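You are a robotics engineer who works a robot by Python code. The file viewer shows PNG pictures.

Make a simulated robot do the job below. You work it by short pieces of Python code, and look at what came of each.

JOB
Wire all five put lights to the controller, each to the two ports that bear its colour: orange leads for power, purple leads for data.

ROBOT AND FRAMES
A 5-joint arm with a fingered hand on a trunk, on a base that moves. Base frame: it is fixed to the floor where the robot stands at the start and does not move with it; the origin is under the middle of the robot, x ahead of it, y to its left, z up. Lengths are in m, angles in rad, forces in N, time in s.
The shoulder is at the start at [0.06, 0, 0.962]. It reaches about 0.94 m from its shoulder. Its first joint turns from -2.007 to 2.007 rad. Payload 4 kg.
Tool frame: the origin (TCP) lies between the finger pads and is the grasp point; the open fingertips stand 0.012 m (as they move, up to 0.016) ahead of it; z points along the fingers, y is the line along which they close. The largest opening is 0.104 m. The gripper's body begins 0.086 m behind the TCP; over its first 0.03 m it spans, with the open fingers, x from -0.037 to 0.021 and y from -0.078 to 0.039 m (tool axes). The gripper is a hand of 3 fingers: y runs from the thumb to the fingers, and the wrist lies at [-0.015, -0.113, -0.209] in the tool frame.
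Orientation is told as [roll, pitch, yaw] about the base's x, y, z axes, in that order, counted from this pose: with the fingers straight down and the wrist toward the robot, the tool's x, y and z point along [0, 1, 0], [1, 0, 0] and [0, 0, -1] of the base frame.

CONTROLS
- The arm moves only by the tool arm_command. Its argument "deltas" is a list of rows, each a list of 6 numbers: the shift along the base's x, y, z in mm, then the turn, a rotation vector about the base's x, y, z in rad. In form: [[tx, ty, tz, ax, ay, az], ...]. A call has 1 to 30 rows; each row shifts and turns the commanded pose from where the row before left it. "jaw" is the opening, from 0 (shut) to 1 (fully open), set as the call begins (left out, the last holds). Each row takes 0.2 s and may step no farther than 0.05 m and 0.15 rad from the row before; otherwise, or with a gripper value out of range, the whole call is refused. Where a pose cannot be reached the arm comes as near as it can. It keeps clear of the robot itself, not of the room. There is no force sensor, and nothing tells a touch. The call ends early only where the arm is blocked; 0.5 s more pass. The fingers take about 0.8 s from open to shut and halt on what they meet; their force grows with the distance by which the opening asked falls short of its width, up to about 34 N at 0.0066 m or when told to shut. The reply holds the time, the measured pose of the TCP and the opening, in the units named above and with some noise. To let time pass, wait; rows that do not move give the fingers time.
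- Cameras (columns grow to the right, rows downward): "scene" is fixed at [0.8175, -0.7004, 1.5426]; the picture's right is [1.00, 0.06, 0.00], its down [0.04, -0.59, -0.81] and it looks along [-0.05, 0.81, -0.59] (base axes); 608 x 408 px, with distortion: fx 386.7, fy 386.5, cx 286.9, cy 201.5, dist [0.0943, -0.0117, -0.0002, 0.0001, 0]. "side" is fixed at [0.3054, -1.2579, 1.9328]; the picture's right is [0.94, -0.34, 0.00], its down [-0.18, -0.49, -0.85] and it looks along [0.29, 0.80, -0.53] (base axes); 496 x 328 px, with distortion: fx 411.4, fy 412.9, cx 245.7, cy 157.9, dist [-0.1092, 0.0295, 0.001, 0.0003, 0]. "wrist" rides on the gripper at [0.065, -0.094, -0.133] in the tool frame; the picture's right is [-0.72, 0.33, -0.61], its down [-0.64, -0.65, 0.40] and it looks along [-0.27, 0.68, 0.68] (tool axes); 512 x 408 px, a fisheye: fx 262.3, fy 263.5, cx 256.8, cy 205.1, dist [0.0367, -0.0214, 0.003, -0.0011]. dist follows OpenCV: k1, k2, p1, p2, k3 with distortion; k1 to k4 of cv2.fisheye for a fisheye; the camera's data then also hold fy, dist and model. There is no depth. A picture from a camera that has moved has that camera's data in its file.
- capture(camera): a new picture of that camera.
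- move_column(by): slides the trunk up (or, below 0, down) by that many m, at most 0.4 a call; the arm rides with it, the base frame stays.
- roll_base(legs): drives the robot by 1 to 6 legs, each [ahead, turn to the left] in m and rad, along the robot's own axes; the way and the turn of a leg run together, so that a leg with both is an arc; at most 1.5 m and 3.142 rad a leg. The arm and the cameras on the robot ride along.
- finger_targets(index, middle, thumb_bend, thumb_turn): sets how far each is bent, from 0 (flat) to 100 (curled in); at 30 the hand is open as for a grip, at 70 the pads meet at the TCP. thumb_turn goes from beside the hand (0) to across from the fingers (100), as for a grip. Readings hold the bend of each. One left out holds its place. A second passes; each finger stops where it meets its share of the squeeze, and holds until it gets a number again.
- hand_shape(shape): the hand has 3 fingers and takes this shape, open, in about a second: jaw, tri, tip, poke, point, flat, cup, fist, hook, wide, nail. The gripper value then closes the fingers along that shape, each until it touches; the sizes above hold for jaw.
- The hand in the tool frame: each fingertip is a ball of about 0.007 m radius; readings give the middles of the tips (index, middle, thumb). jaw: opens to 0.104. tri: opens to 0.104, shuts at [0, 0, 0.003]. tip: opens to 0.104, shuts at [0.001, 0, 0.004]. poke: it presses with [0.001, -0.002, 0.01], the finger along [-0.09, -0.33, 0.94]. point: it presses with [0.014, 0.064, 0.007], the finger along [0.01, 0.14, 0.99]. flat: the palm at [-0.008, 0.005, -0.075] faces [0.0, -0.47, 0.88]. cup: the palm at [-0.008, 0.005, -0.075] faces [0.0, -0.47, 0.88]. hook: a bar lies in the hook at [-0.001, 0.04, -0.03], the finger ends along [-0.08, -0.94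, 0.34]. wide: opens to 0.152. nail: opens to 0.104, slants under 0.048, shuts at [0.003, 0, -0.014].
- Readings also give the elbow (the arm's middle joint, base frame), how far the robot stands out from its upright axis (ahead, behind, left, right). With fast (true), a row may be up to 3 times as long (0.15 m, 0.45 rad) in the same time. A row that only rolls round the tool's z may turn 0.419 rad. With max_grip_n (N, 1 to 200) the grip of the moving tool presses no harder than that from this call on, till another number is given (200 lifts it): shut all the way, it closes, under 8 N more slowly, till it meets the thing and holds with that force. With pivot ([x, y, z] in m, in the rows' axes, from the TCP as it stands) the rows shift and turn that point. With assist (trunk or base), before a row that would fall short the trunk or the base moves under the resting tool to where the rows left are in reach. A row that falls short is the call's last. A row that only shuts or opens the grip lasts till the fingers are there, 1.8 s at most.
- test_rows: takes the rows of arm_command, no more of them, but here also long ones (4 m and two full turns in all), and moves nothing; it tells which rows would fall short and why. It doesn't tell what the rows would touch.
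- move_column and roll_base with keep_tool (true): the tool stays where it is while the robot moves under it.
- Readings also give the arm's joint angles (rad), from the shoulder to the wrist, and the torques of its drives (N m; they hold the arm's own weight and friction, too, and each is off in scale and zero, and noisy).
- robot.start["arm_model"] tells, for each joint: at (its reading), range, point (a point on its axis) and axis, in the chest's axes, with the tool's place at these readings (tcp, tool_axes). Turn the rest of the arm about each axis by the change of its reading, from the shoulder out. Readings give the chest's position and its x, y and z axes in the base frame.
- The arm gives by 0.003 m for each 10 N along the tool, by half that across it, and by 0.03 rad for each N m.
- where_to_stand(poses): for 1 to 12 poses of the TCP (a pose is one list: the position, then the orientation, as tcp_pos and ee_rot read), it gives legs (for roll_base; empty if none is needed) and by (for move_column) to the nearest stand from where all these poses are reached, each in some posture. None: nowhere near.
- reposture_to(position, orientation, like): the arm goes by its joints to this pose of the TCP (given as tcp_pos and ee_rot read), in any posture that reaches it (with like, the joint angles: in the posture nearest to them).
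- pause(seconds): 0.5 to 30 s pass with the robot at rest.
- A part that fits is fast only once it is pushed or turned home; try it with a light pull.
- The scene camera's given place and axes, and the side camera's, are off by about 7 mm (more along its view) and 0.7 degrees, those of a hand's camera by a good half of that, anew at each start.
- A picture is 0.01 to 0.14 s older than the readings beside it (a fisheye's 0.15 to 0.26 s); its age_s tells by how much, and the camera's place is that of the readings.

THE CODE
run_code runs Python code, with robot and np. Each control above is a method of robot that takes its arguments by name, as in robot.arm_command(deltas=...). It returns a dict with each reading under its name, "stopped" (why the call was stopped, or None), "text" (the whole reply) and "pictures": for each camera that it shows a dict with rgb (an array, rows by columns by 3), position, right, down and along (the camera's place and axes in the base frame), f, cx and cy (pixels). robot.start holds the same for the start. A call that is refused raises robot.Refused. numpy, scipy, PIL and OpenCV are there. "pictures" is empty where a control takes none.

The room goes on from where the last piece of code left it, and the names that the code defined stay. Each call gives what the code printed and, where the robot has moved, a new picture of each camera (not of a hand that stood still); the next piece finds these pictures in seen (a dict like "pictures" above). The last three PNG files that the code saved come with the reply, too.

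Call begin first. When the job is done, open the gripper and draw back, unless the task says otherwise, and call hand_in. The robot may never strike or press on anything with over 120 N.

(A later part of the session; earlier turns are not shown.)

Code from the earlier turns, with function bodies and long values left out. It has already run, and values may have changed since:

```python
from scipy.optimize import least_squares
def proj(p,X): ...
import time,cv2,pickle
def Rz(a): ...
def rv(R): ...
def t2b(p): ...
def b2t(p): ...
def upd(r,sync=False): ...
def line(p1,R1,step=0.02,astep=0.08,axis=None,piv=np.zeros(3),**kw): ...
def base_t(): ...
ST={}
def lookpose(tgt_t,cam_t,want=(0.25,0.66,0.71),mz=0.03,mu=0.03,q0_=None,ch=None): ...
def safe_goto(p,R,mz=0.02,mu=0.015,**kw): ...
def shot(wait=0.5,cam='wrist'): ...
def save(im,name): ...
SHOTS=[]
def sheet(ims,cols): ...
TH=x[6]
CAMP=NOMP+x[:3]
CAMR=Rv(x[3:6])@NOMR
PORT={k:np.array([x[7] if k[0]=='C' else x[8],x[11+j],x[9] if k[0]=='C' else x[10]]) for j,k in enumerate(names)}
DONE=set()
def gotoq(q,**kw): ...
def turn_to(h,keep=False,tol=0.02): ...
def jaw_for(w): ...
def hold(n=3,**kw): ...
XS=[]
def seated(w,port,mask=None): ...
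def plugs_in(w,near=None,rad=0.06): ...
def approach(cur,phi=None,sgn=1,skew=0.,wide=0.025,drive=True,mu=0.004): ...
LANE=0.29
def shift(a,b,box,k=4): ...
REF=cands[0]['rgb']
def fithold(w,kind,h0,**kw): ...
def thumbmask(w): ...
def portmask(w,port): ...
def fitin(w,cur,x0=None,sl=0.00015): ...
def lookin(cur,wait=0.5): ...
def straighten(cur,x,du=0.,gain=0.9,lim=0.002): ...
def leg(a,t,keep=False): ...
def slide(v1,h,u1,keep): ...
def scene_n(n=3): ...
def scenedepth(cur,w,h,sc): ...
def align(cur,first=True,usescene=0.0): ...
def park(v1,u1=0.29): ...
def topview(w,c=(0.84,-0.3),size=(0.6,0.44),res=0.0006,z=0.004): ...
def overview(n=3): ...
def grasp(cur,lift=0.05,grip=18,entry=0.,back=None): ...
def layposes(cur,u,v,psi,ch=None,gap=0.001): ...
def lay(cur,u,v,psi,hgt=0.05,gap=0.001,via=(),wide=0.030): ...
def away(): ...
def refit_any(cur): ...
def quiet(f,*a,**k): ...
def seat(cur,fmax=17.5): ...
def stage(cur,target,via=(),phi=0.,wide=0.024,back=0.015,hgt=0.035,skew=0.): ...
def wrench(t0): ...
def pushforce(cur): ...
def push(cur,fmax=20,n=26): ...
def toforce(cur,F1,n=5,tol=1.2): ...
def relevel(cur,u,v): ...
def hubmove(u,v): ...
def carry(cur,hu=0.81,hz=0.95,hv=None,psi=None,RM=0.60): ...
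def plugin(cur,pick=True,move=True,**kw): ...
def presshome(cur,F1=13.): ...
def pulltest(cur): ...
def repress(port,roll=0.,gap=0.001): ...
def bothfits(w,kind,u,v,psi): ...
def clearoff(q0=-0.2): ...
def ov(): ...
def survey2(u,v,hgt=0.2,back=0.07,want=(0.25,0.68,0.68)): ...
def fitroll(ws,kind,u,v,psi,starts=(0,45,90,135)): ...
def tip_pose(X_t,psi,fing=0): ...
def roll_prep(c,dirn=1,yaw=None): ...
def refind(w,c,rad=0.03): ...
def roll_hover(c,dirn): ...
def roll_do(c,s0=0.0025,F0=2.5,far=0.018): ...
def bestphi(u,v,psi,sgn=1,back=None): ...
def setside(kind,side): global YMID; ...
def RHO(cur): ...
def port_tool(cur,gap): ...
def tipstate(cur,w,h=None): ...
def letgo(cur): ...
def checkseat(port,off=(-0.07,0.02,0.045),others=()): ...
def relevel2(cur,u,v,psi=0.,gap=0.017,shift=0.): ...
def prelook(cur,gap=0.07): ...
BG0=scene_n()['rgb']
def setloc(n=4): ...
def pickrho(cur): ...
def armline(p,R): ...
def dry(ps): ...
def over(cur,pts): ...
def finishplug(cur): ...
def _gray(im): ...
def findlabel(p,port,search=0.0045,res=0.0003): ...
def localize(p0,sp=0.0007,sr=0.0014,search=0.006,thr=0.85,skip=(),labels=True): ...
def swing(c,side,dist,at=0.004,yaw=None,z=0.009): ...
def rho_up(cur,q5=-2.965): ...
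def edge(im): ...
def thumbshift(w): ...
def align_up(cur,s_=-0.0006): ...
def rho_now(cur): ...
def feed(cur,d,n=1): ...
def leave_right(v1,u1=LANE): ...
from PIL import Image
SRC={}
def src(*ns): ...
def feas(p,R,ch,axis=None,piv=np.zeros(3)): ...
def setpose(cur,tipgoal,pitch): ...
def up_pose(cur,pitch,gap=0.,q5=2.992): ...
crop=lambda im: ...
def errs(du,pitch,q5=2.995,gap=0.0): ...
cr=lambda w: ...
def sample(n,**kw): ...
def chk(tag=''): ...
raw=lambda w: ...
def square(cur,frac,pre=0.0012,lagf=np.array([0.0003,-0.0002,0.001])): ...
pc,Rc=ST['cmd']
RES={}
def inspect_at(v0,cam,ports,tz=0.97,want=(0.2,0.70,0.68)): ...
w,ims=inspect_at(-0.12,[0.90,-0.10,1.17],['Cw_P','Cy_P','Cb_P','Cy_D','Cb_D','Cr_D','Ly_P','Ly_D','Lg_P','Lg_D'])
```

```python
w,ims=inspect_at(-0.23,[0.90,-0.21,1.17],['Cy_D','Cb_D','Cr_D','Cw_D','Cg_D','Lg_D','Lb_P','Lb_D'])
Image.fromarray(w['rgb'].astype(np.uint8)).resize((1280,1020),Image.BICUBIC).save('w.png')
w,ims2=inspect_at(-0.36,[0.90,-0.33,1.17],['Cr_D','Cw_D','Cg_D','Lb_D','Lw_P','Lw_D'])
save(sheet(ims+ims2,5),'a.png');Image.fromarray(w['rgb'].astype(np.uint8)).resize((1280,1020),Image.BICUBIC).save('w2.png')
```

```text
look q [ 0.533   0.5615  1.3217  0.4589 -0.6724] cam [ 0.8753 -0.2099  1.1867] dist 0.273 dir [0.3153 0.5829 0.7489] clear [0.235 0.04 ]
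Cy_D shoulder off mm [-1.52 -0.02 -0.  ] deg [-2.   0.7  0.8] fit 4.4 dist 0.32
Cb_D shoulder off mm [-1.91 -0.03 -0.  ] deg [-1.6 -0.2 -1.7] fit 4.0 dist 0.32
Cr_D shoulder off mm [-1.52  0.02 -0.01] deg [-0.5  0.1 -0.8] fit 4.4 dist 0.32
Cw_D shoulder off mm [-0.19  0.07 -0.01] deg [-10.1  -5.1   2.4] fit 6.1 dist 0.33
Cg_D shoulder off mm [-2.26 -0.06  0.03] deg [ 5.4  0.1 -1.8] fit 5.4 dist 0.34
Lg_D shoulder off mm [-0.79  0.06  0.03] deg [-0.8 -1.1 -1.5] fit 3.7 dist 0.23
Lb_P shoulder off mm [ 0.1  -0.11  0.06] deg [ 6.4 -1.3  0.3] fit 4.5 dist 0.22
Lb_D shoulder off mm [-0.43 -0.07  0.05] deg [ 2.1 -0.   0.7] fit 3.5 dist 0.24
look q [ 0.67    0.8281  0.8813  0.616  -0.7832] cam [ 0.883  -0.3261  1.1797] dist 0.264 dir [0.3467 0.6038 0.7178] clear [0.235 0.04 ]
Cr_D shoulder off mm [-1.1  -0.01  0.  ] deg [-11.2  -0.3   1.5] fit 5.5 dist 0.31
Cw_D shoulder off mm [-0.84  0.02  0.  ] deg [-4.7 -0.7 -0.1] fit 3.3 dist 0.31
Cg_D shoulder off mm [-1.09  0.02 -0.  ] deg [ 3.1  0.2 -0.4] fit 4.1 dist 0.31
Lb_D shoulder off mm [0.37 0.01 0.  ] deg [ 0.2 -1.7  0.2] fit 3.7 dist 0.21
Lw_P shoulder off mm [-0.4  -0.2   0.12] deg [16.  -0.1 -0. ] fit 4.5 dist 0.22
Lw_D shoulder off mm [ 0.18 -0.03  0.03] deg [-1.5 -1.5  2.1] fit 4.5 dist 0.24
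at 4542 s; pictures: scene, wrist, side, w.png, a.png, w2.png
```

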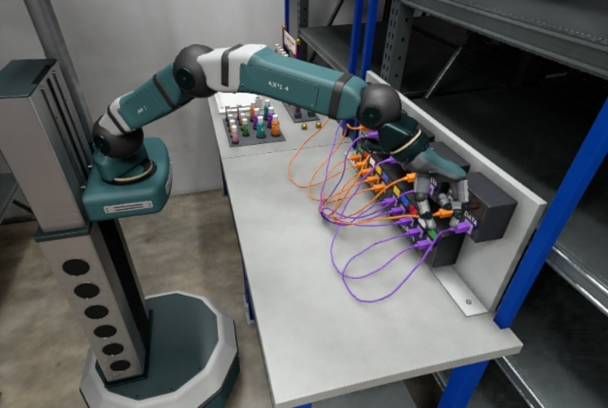

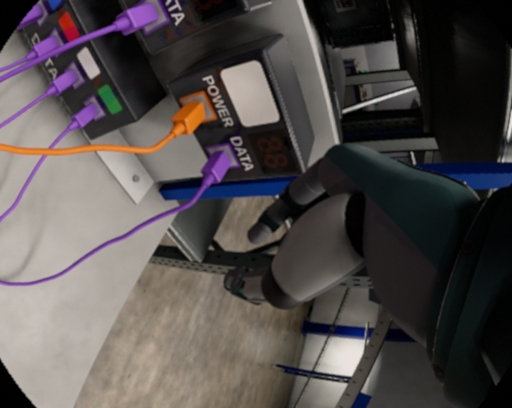

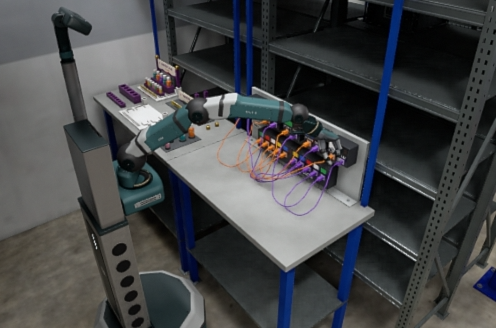

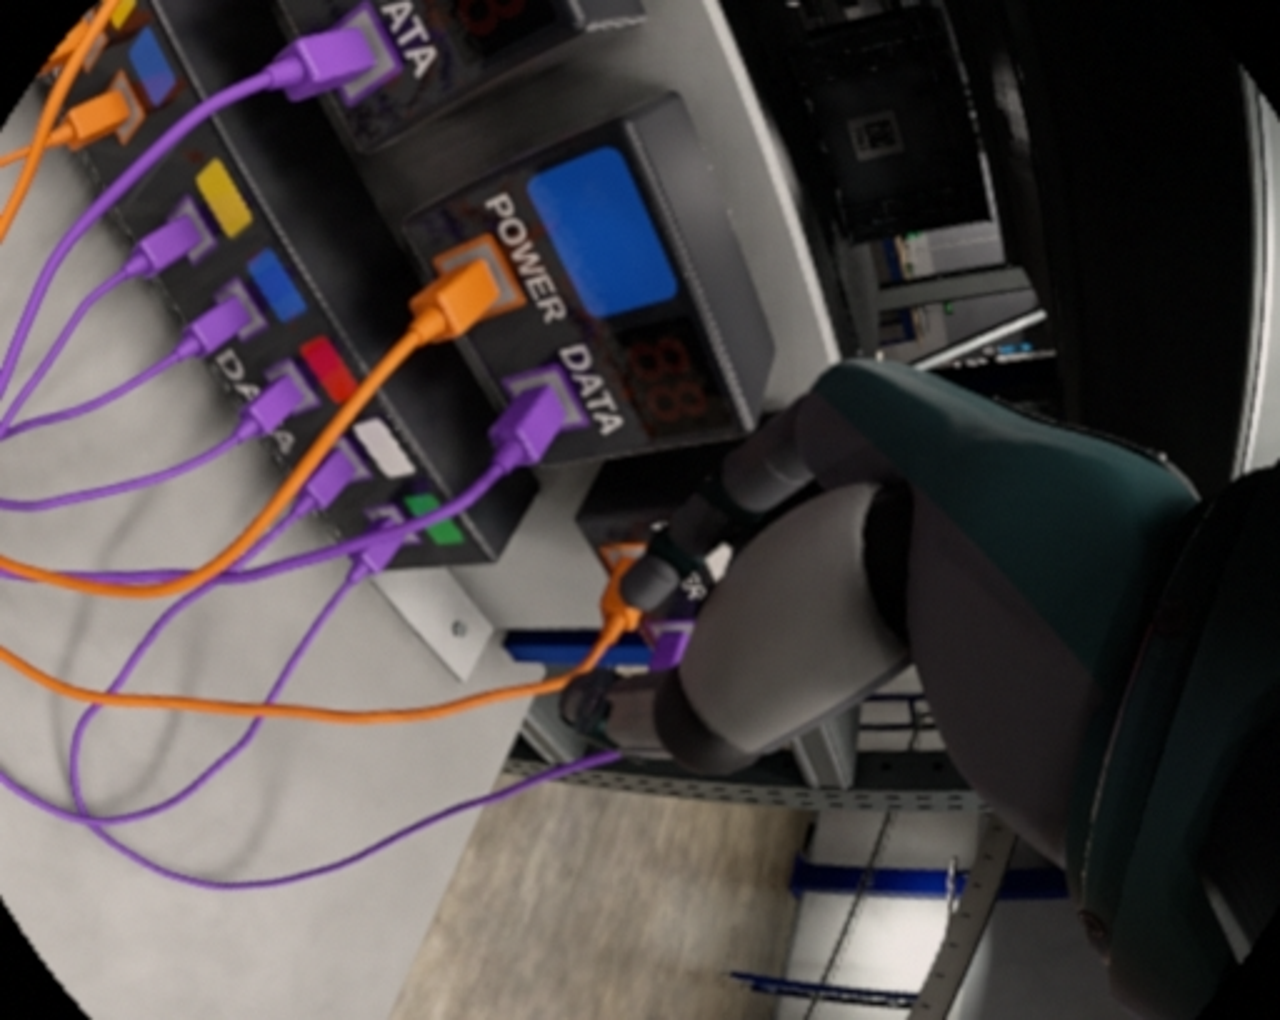

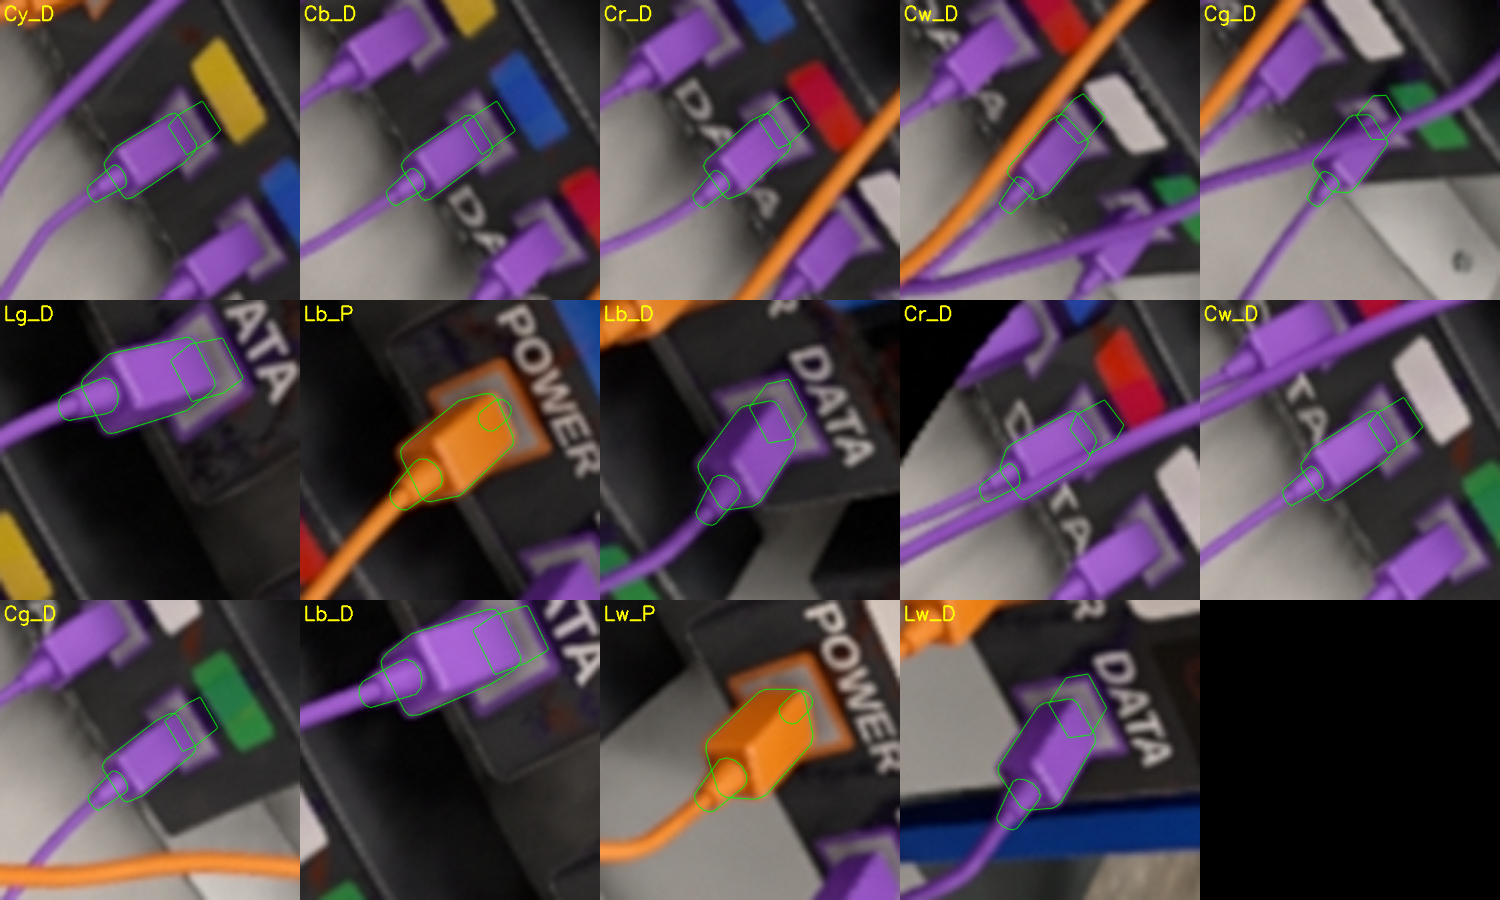

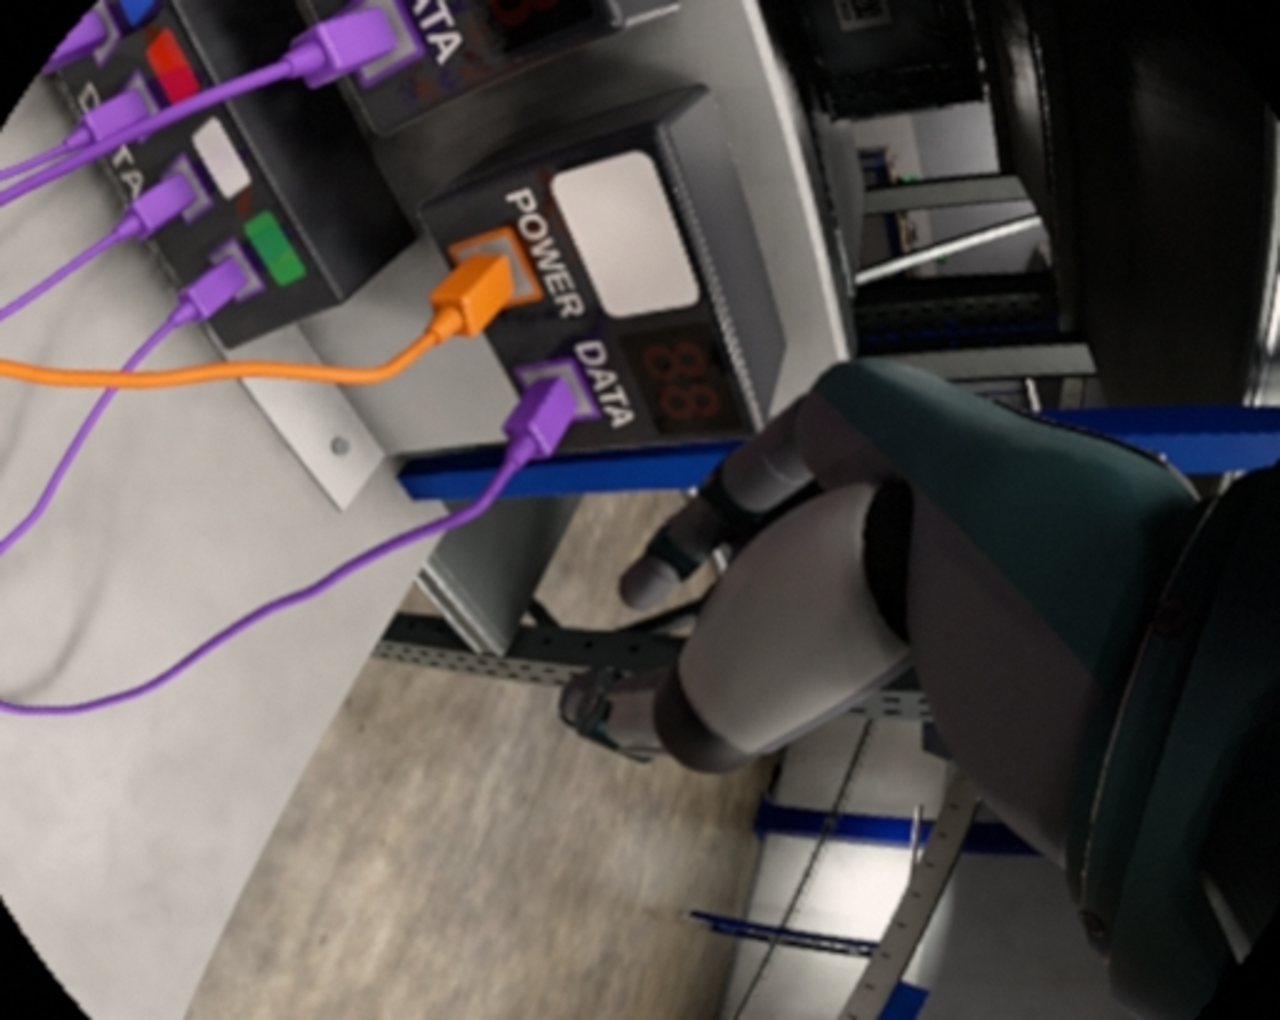

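```python
upd(robot.pause(seconds=30))
w,ims=inspect_at(-0.26,[0.90,-0.25,1.17],['Cy_D','Cb_D','Cr_D','Cw_D','Cg_D'])
w,ims2=inspect_at(-0.12,[0.90,-0.10,1.17],['Cy_P','Cb_P','Cy_D','Cb_D','Cr_D'])
w,ims3=inspect_at(0.10,[0.90,0.12,1.17],['Lr_P','Lr_D','Ly_P','Cg_P','Cr_P'])
save(sheet(ims+ims2+ims3,5),'a.png')
pc,Rc=ST['cmd'];line(pc+t2b([-0.10,0.0,0.06]),Rc,step=0.02)
gotoq([0.0,-0.1,1.85,1.15,0.5]);hold(4,jaw=1.0)
print(b2t(ST['cmd'][0]),ST['r']['gripper_width'],base_t())
```

```text
look q [ 0.5801  0.6383  1.1953  0.5179 -0.7277] cam [ 0.8777 -0.2471  1.1855] dist 0.270 dir [0.3565 0.6023 0.7142] clear [0.235 0.04 ]
Cy_D shoulder off mm [-1.58  0.01  0.  ] deg [-1.7  0.9  0.8] fit 4.3 dist 0.32
Cb_D shoulder off mm [-1.92  0.01 -0.  ] deg [-1.7 -0.1 -1.7] fit 3.9 dist 0.32
Cr_D shoulder off mm [ 1.97 -0.11  0.  ] deg [-0.5 -3.7  0.5] fit 8.6 dist 0.31
Cw_D shoulder off mm [-1.71  0.03 -0.01] deg [-6.3 -0.4  3.2] fit 4.9 dist 0.32
Cg_D shoulder off mm [-1.39 -0.01  0.  ] deg [ 4.3  0.7 -0.4] fit 4.0 dist 0.33
look q [ 0.3882  0.3937  1.582   0.3498 -0.5124] cam [ 0.8674 -0.1046  1.1921] dist 0.282 dir [0.2542 0.5357 0.8053] clear [0.235 0.04 ]
Cy_P shoulder off mm [-0.82 -0.01 -0.  ] deg [ 3.8 -1.7  1.1] fit 3.9 dist 0.33
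Cb_P shoulder off mm [-0.63  0.01 -0.  ] deg [ 5.2 -1.2 -0.2] fit 4.1 dist 0.32
Cy_D shoulder off mm [-0.97  0.01 -0.  ] deg [6.5 0.9 1.5] fit 6.0 dist 0.33
Cb_D shoulder off mm [-1.33  0.04 -0.01] deg [ 8.4 -2.1 -2. ] fit 5.1 dist 0.34
Cr_D shoulder off mm [-0.81 -0.01  0.01] deg [ 0.3 -0.3 -0.2] fit 4.0 dist 0.36
look q [-0.3347  0.2941  1.9058 -0.1233 -2.6453] cam [0.8776 0.1241 1.1867] dist 0.272 dir [0.4434 0.7207 0.5329] clear [0.235 0.04 ]
Lr_P shoulder off mm [ 0.73  0.05 -0.01] deg [13.3 -1.9 -0.4] fit 4.8 dist 0.23
Lr_D shoulder off mm [ 0.53  0.05 -0.01] deg [ 1.1 -1.7  0.3] fit 4.1 dist 0.22
Ly_P shoulder off mm [ 0.55 -0.1   0.1 ] deg [ 5.7 -1.  -1.6] fit 5.1 dist 0.24
Cg_P shoulder off mm [-5.14  0.1  -0.03] deg [48.9  3.   0.6] fit 7.3 dist 0.32
Cr_P shoulder off mm [-0.82 -0.04  0.02] deg [ 7.7  0.8 -0.4] fit 4.3 dist 0.33
[0.7706 0.0721 1.1741] 0.0995 [ 0.3156  0.0518 -0.0211]
at 4605 s; pictures: scene, wrist, side, a.png
```

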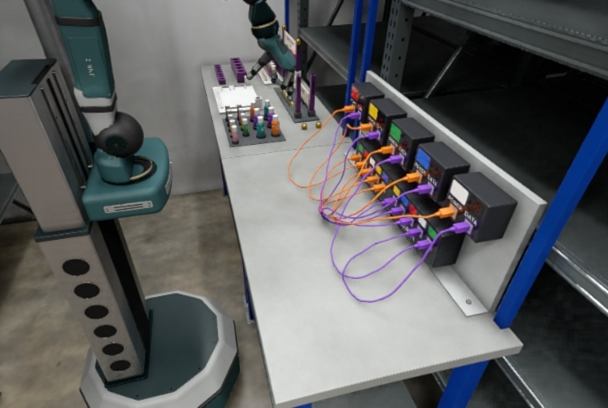

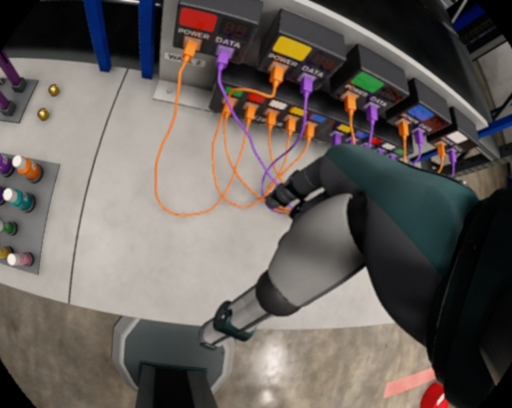

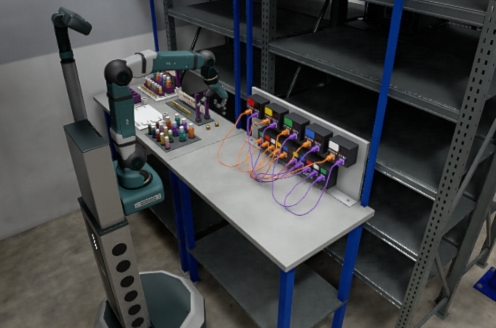

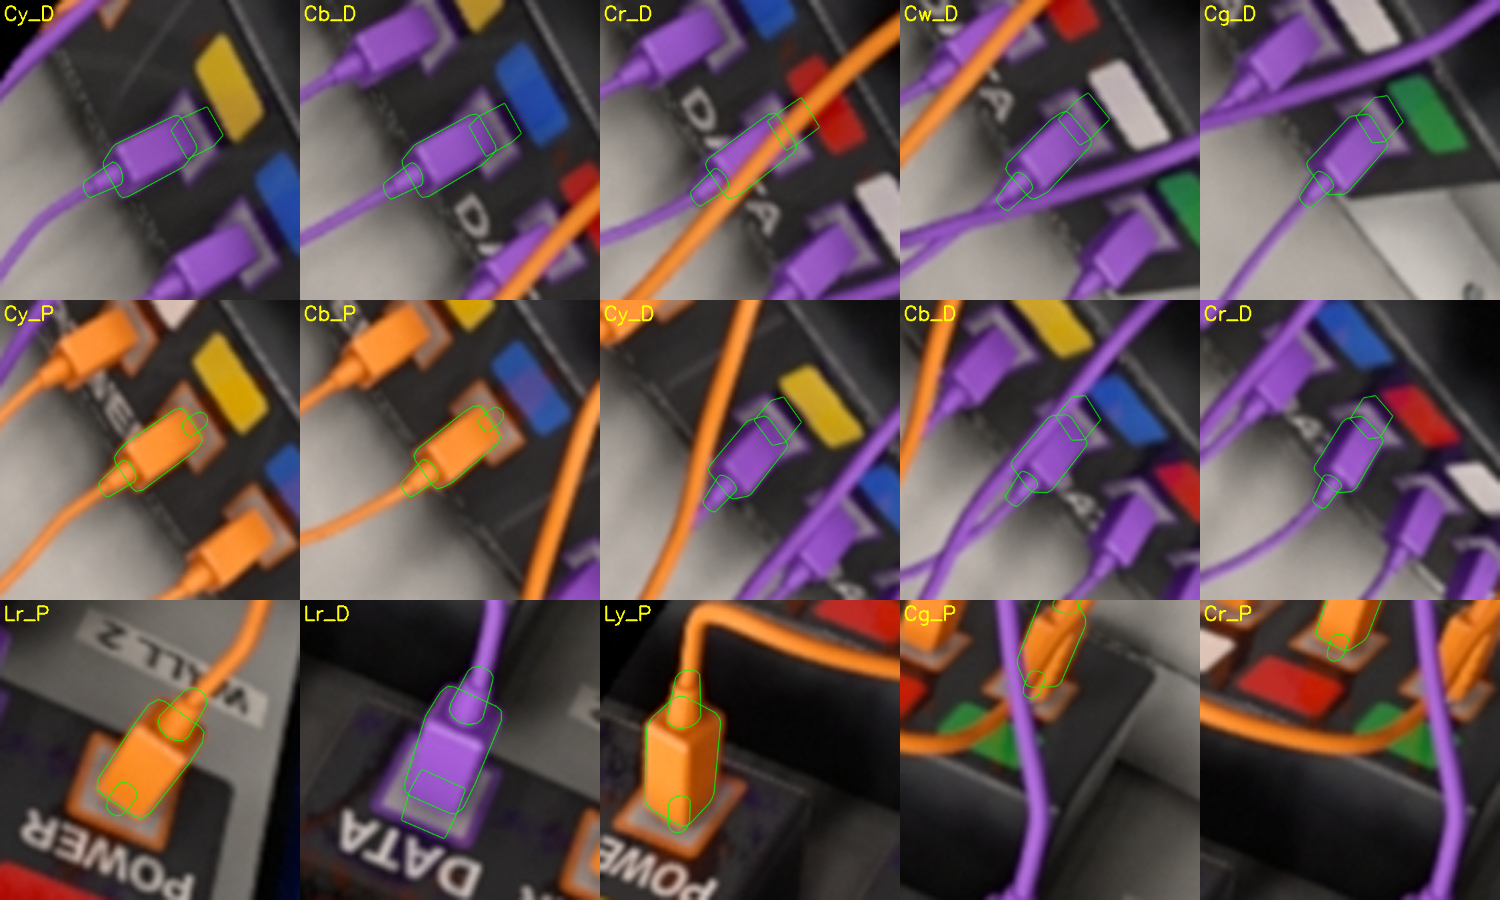

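```python
hold(3,jaw=jaw_for(0.025))
def patch(w,port,res=0.0002):
    X=PORT[port]+[0,0,0.029];vs=np.arange(-0.021,0.021,res);zs=np.arange(-0.013,0.013,res)
    G=np.stack([np.full((len(zs),len(vs)),X[0]),X[1]+vs[None]+0*zs[:,None],X[2]+zs[:,None]+0*vs[None]],-1).reshape(-1,3)
    px=proj(w,G@Rz(TH).T).reshape(len(zs),len(vs),2).astype(np.float32)
    if px.min()<2 or px[...,0].max()>w['rgb'].shape[1]-3 or px[...,1].max()>w['rgb'].shape[0]-3: return None
    im=cv2.remap(w['rgb'].astype(np.float32),px[...,0],px[...,1],cv2.INTER_CUBIC);r,g,b=im[...,0],im[...,1],im[...,2]
    s={'y':np.minimum(r,g)-b,'b':b-r,'r':r-np.maximum(g,b),'g':g-np.maximum(r,b),'w':im.min(2)}[port[1]]
    lo,hi=np.percentile(s,25),np.percentile(s,90);m=(s>(lo+hi)/2).astype(np.uint8);n,L,st,ce=cv2.connectedComponentsWithStats(m);k=1+np.argmax(st[1:,4])
    return (vs[0]+ce[k][0]*res)*1000,(zs[0]+ce[k][1]*res+0.029)*1000,st[k,4]*res*res*1e6,im
print(np.allclose(t2b(PORT['Cy_D']),PORT['Cy_D']@Rz(TH).T),len(SHOTS))
REFP={}
for k in ['Cg_P','Cr_P','Cw_P','Cy_P','Cb_P','Cy_D','Cb_D','Cr_D','Cw_D','Cg_D']:
    L=[]
    for s_ in SHOTS:
        if s_.get('model')!='fisheye' or 'tool2' not in s_ or np.linalg.norm(s_['position']-t2b(PORT[k]))>0.36: continue
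        try: o=patch(s_,k)
        except Exception: continue
        if o is not None and 330<o[2]<480: L.append(o[:3])
    if L: REFP[k]=np.median(L,0);print(k,len(L),np.median(L,0).round(2),np.std(L,0).round(2))
VW=[]
for v0,vc,ports in [(0.0,0.02,['Cg_P','Cr_P','Cw_P','Cb_P']),(-0.21,-0.19,['Cb_P','Cy_D','Cb_D','Cr_D']),(-0.36,-0.33,['Cw_D','Cg_D'])]:
    w,ims=inspect_at(v0,[0.90,vc,1.17],ports);VW.append(w)
    for k in ports:
        o=patch(w,k)
        if o is not None: d=b2t(t2b(PORT[k])-w['position']);print('   patch',k,np.round(o[:3],2),'slope %.2f'%(-d[2]/d[0]))
```

```text
True 40
look q [ 0.1958  0.2872  1.7247  0.3351 -0.3411] cam [0.859  0.009  1.2027] dist 0.295 dir [0.1428 0.5158 0.8447] clear [0.235 0.04 ]
Cg_P shoulder off mm [-0.91  0.05  0.01] deg [ 0.  -0.3  0.4] fit 3.7 dist 0.35
Cr_P shoulder off mm [-0.7  0.  -0. ] deg [ 3.8 -1.5 -0.4] fit 3.9 dist 0.34
Cw_P shoulder off mm [-0.74  0.01 -0.  ] deg [ 3.9 -1.   0.7] fit 3.7 dist 0.34
Cb_P shoulder off mm [-0.71 -0.03  0.02] deg [ 5.6  0.  -1.6] fit 3.9 dist 0.36
   patch Cg_P [  0.63  32.27 572.56] slope 1.45
   patch Cr_P [ -0.06  31.69 564.  ] slope 1.45
   patch Cw_P [  0.18  31.79 612.6 ] slope 1.45
   patch Cb_P [ -1.06  32.36 535.6 ] slope 1.45
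look q [ 0.5104  0.5265  1.3777  0.4344 -0.6446] cam [ 0.8739 -0.1906  1.1875] dist 0.274 dir [0.3065 0.574  0.7593] clear [0.235 0.04 ]
Cb_P shoulder off mm [-1.1   0.04  0.02] deg [ 2.7 -1.4  1. ] fit 5.7 dist 0.33
Cy_D shoulder off mm [-1.25 -0.01 -0.  ] deg [-1.9  0.5  0.5] fit 4.4 dist 0.32
Cb_D shoulder off mm [-1.65  0.04 -0.01] deg [-1.3 -1.  -2.3] fit 3.9 dist 0.32
Cr_D shoulder off mm [-1.32  0.02 -0.01] deg [-1.5 -0.2 -0.9] fit 4.3 dist 0.32
   patch Cb_P [  0.61  32.1  569.4 ] slope 1.46
   patch Cy_D [  0.55  31.81 584.84] slope 1.46
   patch Cb_D [  0.34  31.72 573.72] slope 1.46
   patch Cr_D [ -0.19  31.48 581.08] slope 1.46
look q [ 0.6722  0.8286  0.8804  0.6165 -0.783 ] cam [ 0.883  -0.3261  1.1797] dist 0.264 dir [0.3467 0.6037 0.7178] clear [0.235 0.04 ]
Cw_D shoulder off mm [-1.16  0.03  0.  ] deg [-4.7 -0.7 -0.2] fit 3.4 dist 0.31
Cg_D shoulder off mm [-1.32  0.02 -0.  ] deg [ 3.1 -0.2 -0.4] fit 4.1 dist 0.31
   patch Cw_D [  0.16  31.53 623.76] slope 1.50
   patch Cg_D [ -0.23  31.64 581.92] slope 1.50
at 4614 s; pictures: scene, wrist, side
```

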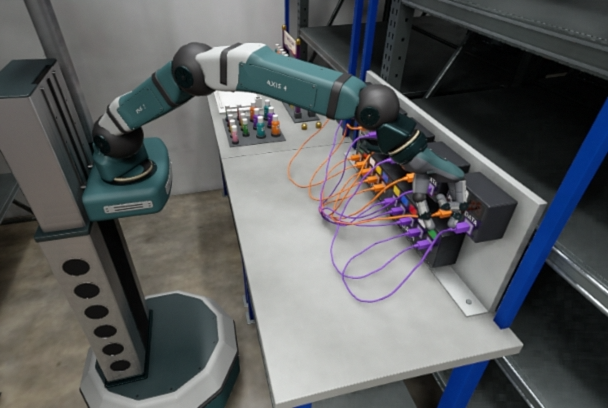

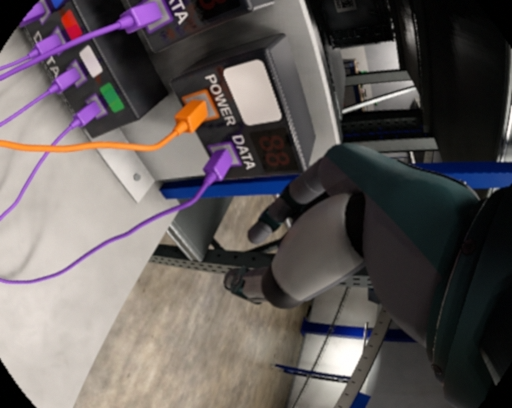

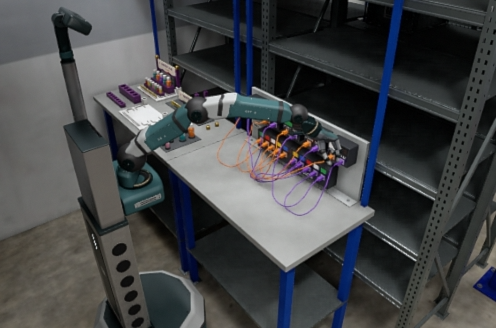

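```python
pc,Rc=ST['cmd'];line(pc+t2b([-0.10,0.05,0.06]),Rc,step=0.02)
gotoq([0.0,-0.1,1.85,1.15,0.5])
for k in ['Cg_P','Cr_P','Cw_P','Cy_P','Cb_P','Cy_D','Cb_D','Cr_D','Cw_D','Cg_D']:
    L=[]
    for s_ in SHOTS:
        if s_.get('model')!='fisheye': continue
        d=b2t(t2b(PORT[k])-s_['position'])
        if np.linalg.norm(d)>0.40: continue
        try: o=patch(s_,k)
        except Exception: continue
        if o is not None and 500<o[2]<700 and abs(o[0])<2: L.append(list(o[:3])+[-d[2]/d[0],np.linalg.norm(d)])
    if L: print(k,len(L),np.median(L,0).round(2),np.std(L,0).round(2))
```

```text
Cg_P 5 [  1.25  31.82 582.64   0.84   0.28] [ 1.1   1.05 21.92  0.2   0.05]
Cr_P 3 [ -0.33  31.02 591.36   0.62   0.25] [0.91 0.76 4.52 0.21 0.03]
Cw_P 3 [  0.3   31.11 610.6    0.62   0.25] [ 0.84  0.77 11.81  0.21  0.03]
Cy_P 6 [ -1.49  31.03 580.68   0.71   0.27] [ 1.09  1.34 29.58  0.41  0.05]
Cb_P 5 [ -1.14  31.5  579.64   0.68   0.29] [ 1.11  1.03 28.85  0.16  0.03]
Cy_D 8 [ -0.31  31.57 578.6    0.71   0.3 ] [ 1.34  1.15 32.71  0.4   0.05]
Cb_D 5 [ -0.61  31.89 584.32   0.66   0.3 ] [ 1.15  0.96 32.93  0.32  0.06]
Cr_D 6 [ -0.64  31.36 585.52   0.66   0.32] [ 1.16  1.77 32.97  0.31  0.06]
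Cw_D 6 [ -0.49  30.61 597.88   0.66   0.33] [ 1.17  1.5  18.02  0.31  0.07]
Cg_D 6 [ -1.4   30.74 549.86   0.66   0.33] [ 1.14  1.82 32.54  0.31  0.06]
at 4622 s; pictures: scene, wrist, side
```

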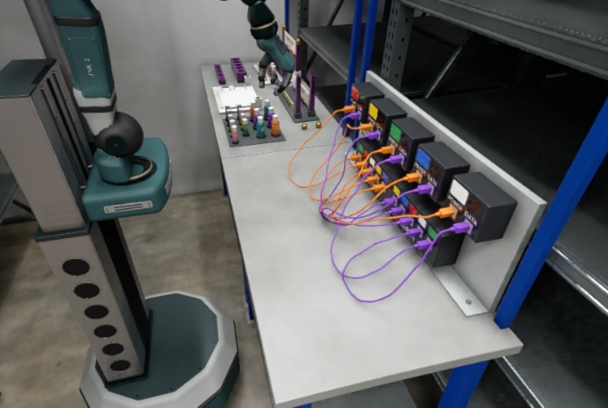

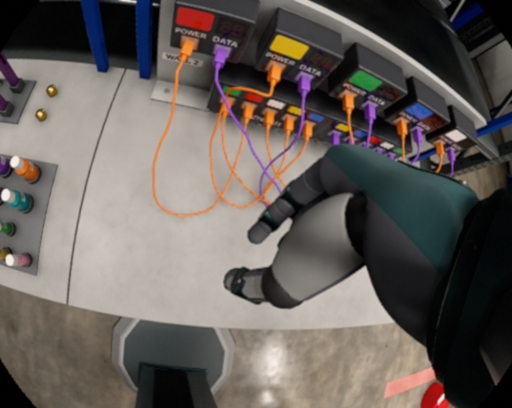

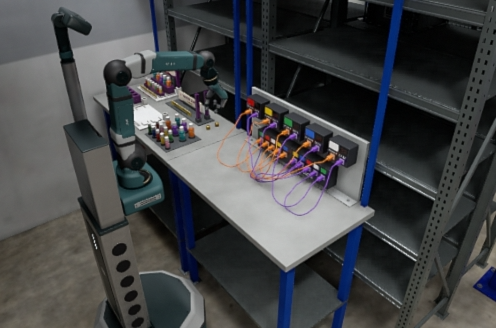

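```python
found={}
def scan(name,o,d=0):
    if isinstance(o,np.ndarray) and o.shape==(408,608,3): found.setdefault(id(o),(name,o))
    elif d<3 and isinstance(o,dict):
        for k,v_ in list(o.items()): scan(f'{name}[{k}]',v_,d+1)
    elif d<3 and isinstance(o,(list,tuple)) and len(o)<200:
        for k,v_ in enumerate(o): scan(f'{name}[{k}]',v_,d+1)
for k,v_ in list(globals().items()):
    if k not in('found','__builtins__'): scan(k,v_)
print([n for n,o in found.values()])
ims=[]
for n,o in list(found.values())[:20]:
    im=cv2.resize(o[140:270,330:470].astype(np.uint8),None,fx=2.2,fy=2.2,interpolation=cv2.INTER_CUBIC);cv2.putText(im,n[:26],(3,16),0,0.5,(0,255,0),1);ims.append(im)
save(sheet(ims,5),'a.png')
now=scene_n(4)['rgb'];st=robot.start['pictures']['scene']['rgb']
save(cv2.resize(np.hstack([st[20:170,190:360],now[20:170,190:360]]).astype(np.uint8),None,fx=4,fy=4,interpolation=cv2.INTER_CUBIC),'b.png')
```

```text
['seen[scene][rgb]', 's', 'S0[rgb]', 'cur[bg]', 'sc[rgb]', 'BG0']
at 4622 s; pictures: a.png, b.png
```

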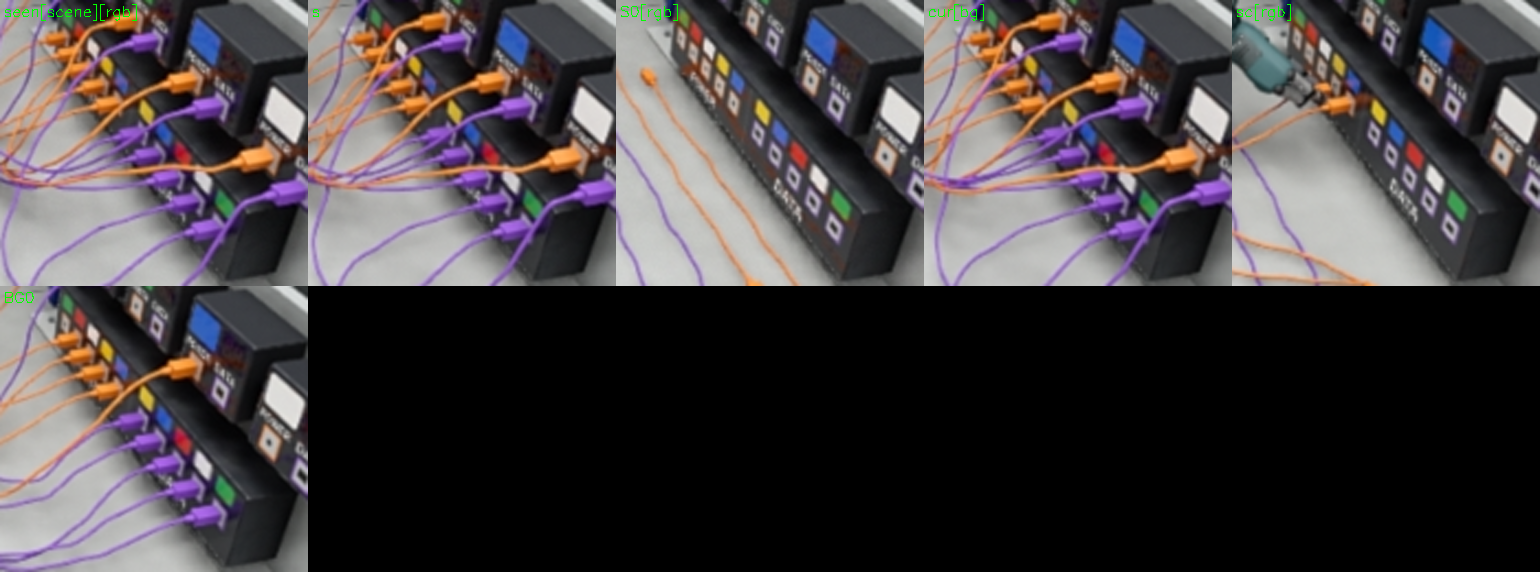

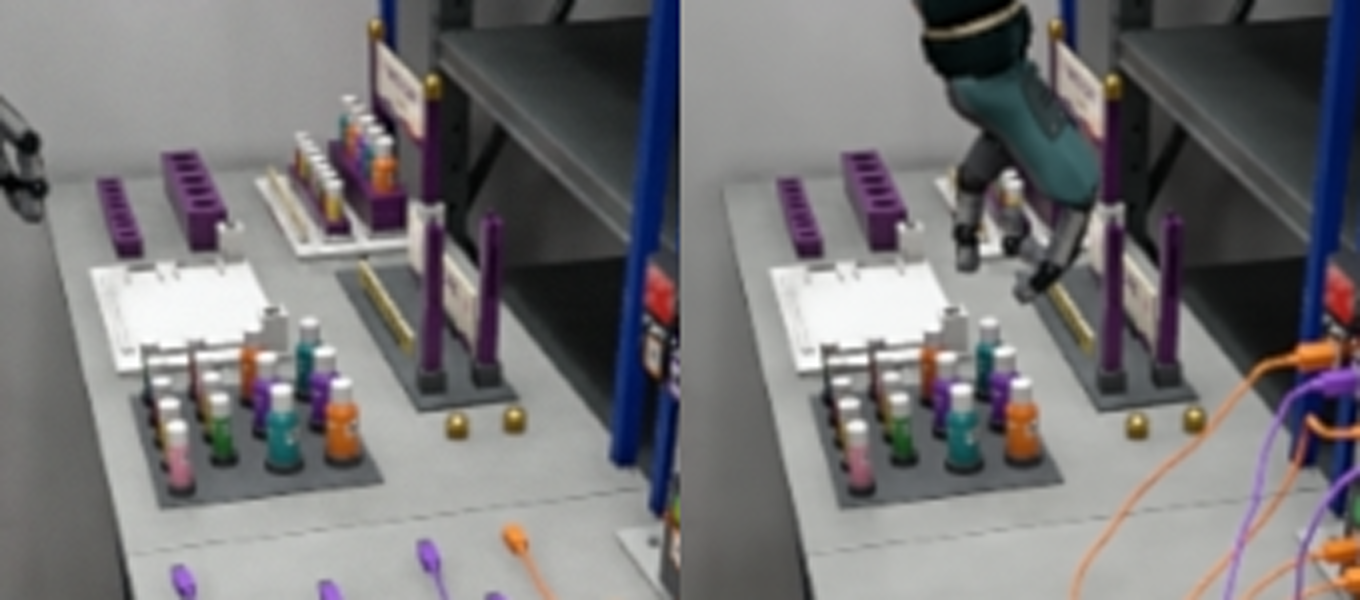

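```python
sc_=scene_n(6);A=BG0.astype(np.float32);B=sc_['rgb'].astype(np.float32)
g=lambda im:im[120:260,380:520].reshape(-1,3).mean(0)
from scipy.ndimage import map_coordinates
ims=[]
for k in ['Cg_P','Cr_P','Cw_P','Cy_P','Cb_P','Cy_D','Cb_D','Cr_D','Cw_D','Cg_D','Lb_P']:
    c0=proj(sc_,np.array([t2b(PORT[k]+[-0.012,0,0]),t2b(PORT[k]+[-0.013,0,0])]));d=c0[1]-c0[0];c0=c0[0]
    yy,xx=np.mgrid[-4:4.01:0.5,-7:7.01:0.5];X=c0[0]+xx;Y=c0[1]+yy
    samp=lambda im,dx,dy:np.stack([map_coordinates(im[...,j],[Y+dy,X+dx],order=3) for j in range(3)],-1)
    a=samp(A,0,0)
    def f(p):
        b=samp(B,p[0],p[1]);return (b*p[2:5]+p[5]-a).ravel()
    o=least_squares(f,[0,0,1,1,1,0],loss='soft_l1',f_scale=6,diff_step=None)
    print(k,'out mm %.2f'%(o.x[:2]@d/(d@d)),'px',o.x[:2].round(2),'rms %.1f'%np.sqrt(np.mean(o.fun**2)))
    ims.append(cv2.resize(np.vstack([a,samp(B,0,0)]).clip(0,255).astype(np.uint8),None,fx=5,fy=5,interpolation=cv2.INTER_CUBIC))
save(np.hstack(ims),'a.png')
```

```text
Cg_P out mm 0.08 px [-0.02  0.03] rms 35.6
Cr_P out mm 0.01 px [0.01 0.07] rms 19.5
Cw_P out mm 0.05 px [-0.02 -0.04] rms 23.2
Cy_P out mm 0.03 px [-0.01 -0.01] rms 8.2
Cb_P out mm 0.29 px [-0.11 -0.05] rms 19.4
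Cy_D out mm 0.01 px [-0.    0.01] rms 14.7
Cb_D out mm 0.12 px [-0.08 -0.23] rms 9.5
Cr_D out mm 0.04 px [-0.01  0.04] rms 12.0
Cw_D out mm -0.05 px [ 0.01 -0.08] rms 6.5
Cg_D out mm 0.01 px [0.   0.05] rms 9.9
Lb_P out mm -0.00 px [ 0. -0.] rms 2.7
at 4622 s; pictures: a.png
```

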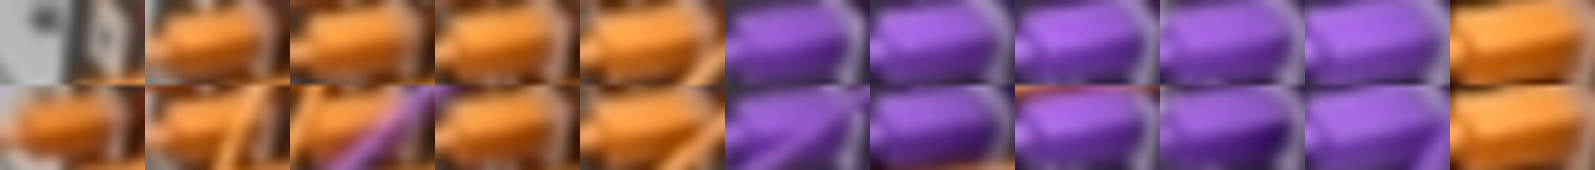

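```python
hold(4,jaw=1.0)
leg(-0.15,0,False)
upd(robot.pause(seconds=2))
print(base_t(),b2t(np.array(ST['r']['tcp_pos'])),ST['r']['gripper_width'],ST['r']['stopped'])
s=scene_n(3)['rgb'].astype(np.uint8)
save(cv2.resize(s[70:320,260:540],None,fx=4,fy=4,interpolation=cv2.INTER_CUBIC),'s.png')
```

```text
[ 0.1687  0.0558 -0.0211] [0.6203 0.0723 1.1743] 0.0976 None
at 4632 s; pictures: scene, wrist, side, s.png
```

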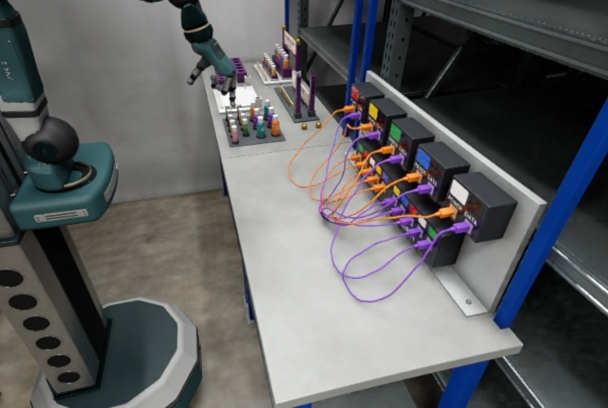

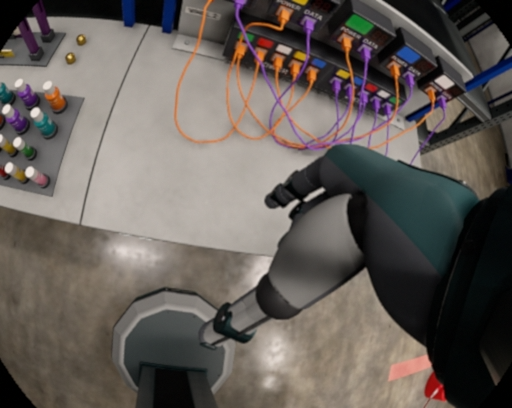

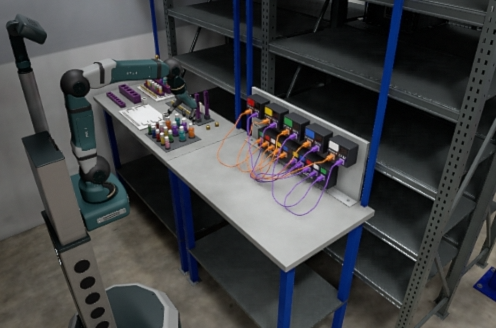

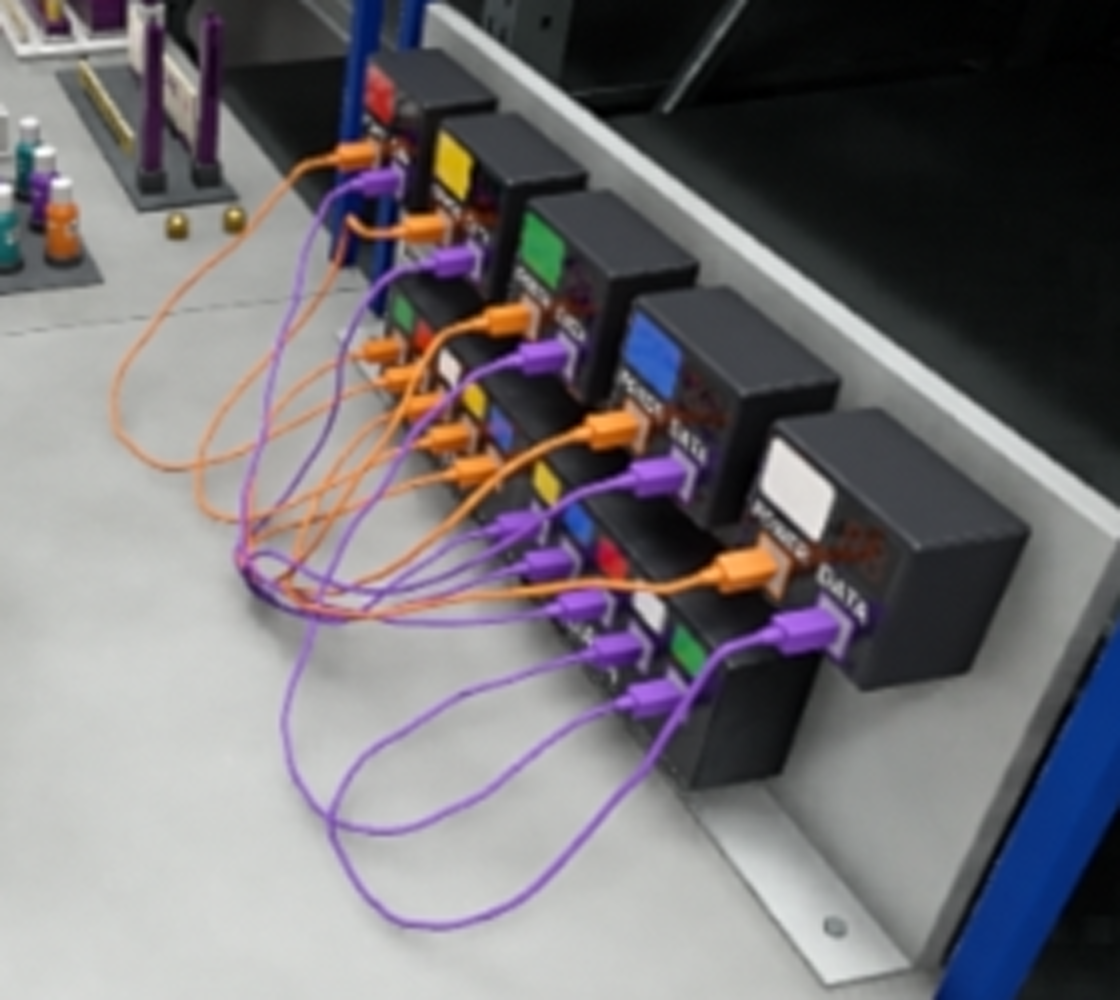

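Request:
hand_in()

```text
Handed in.
```

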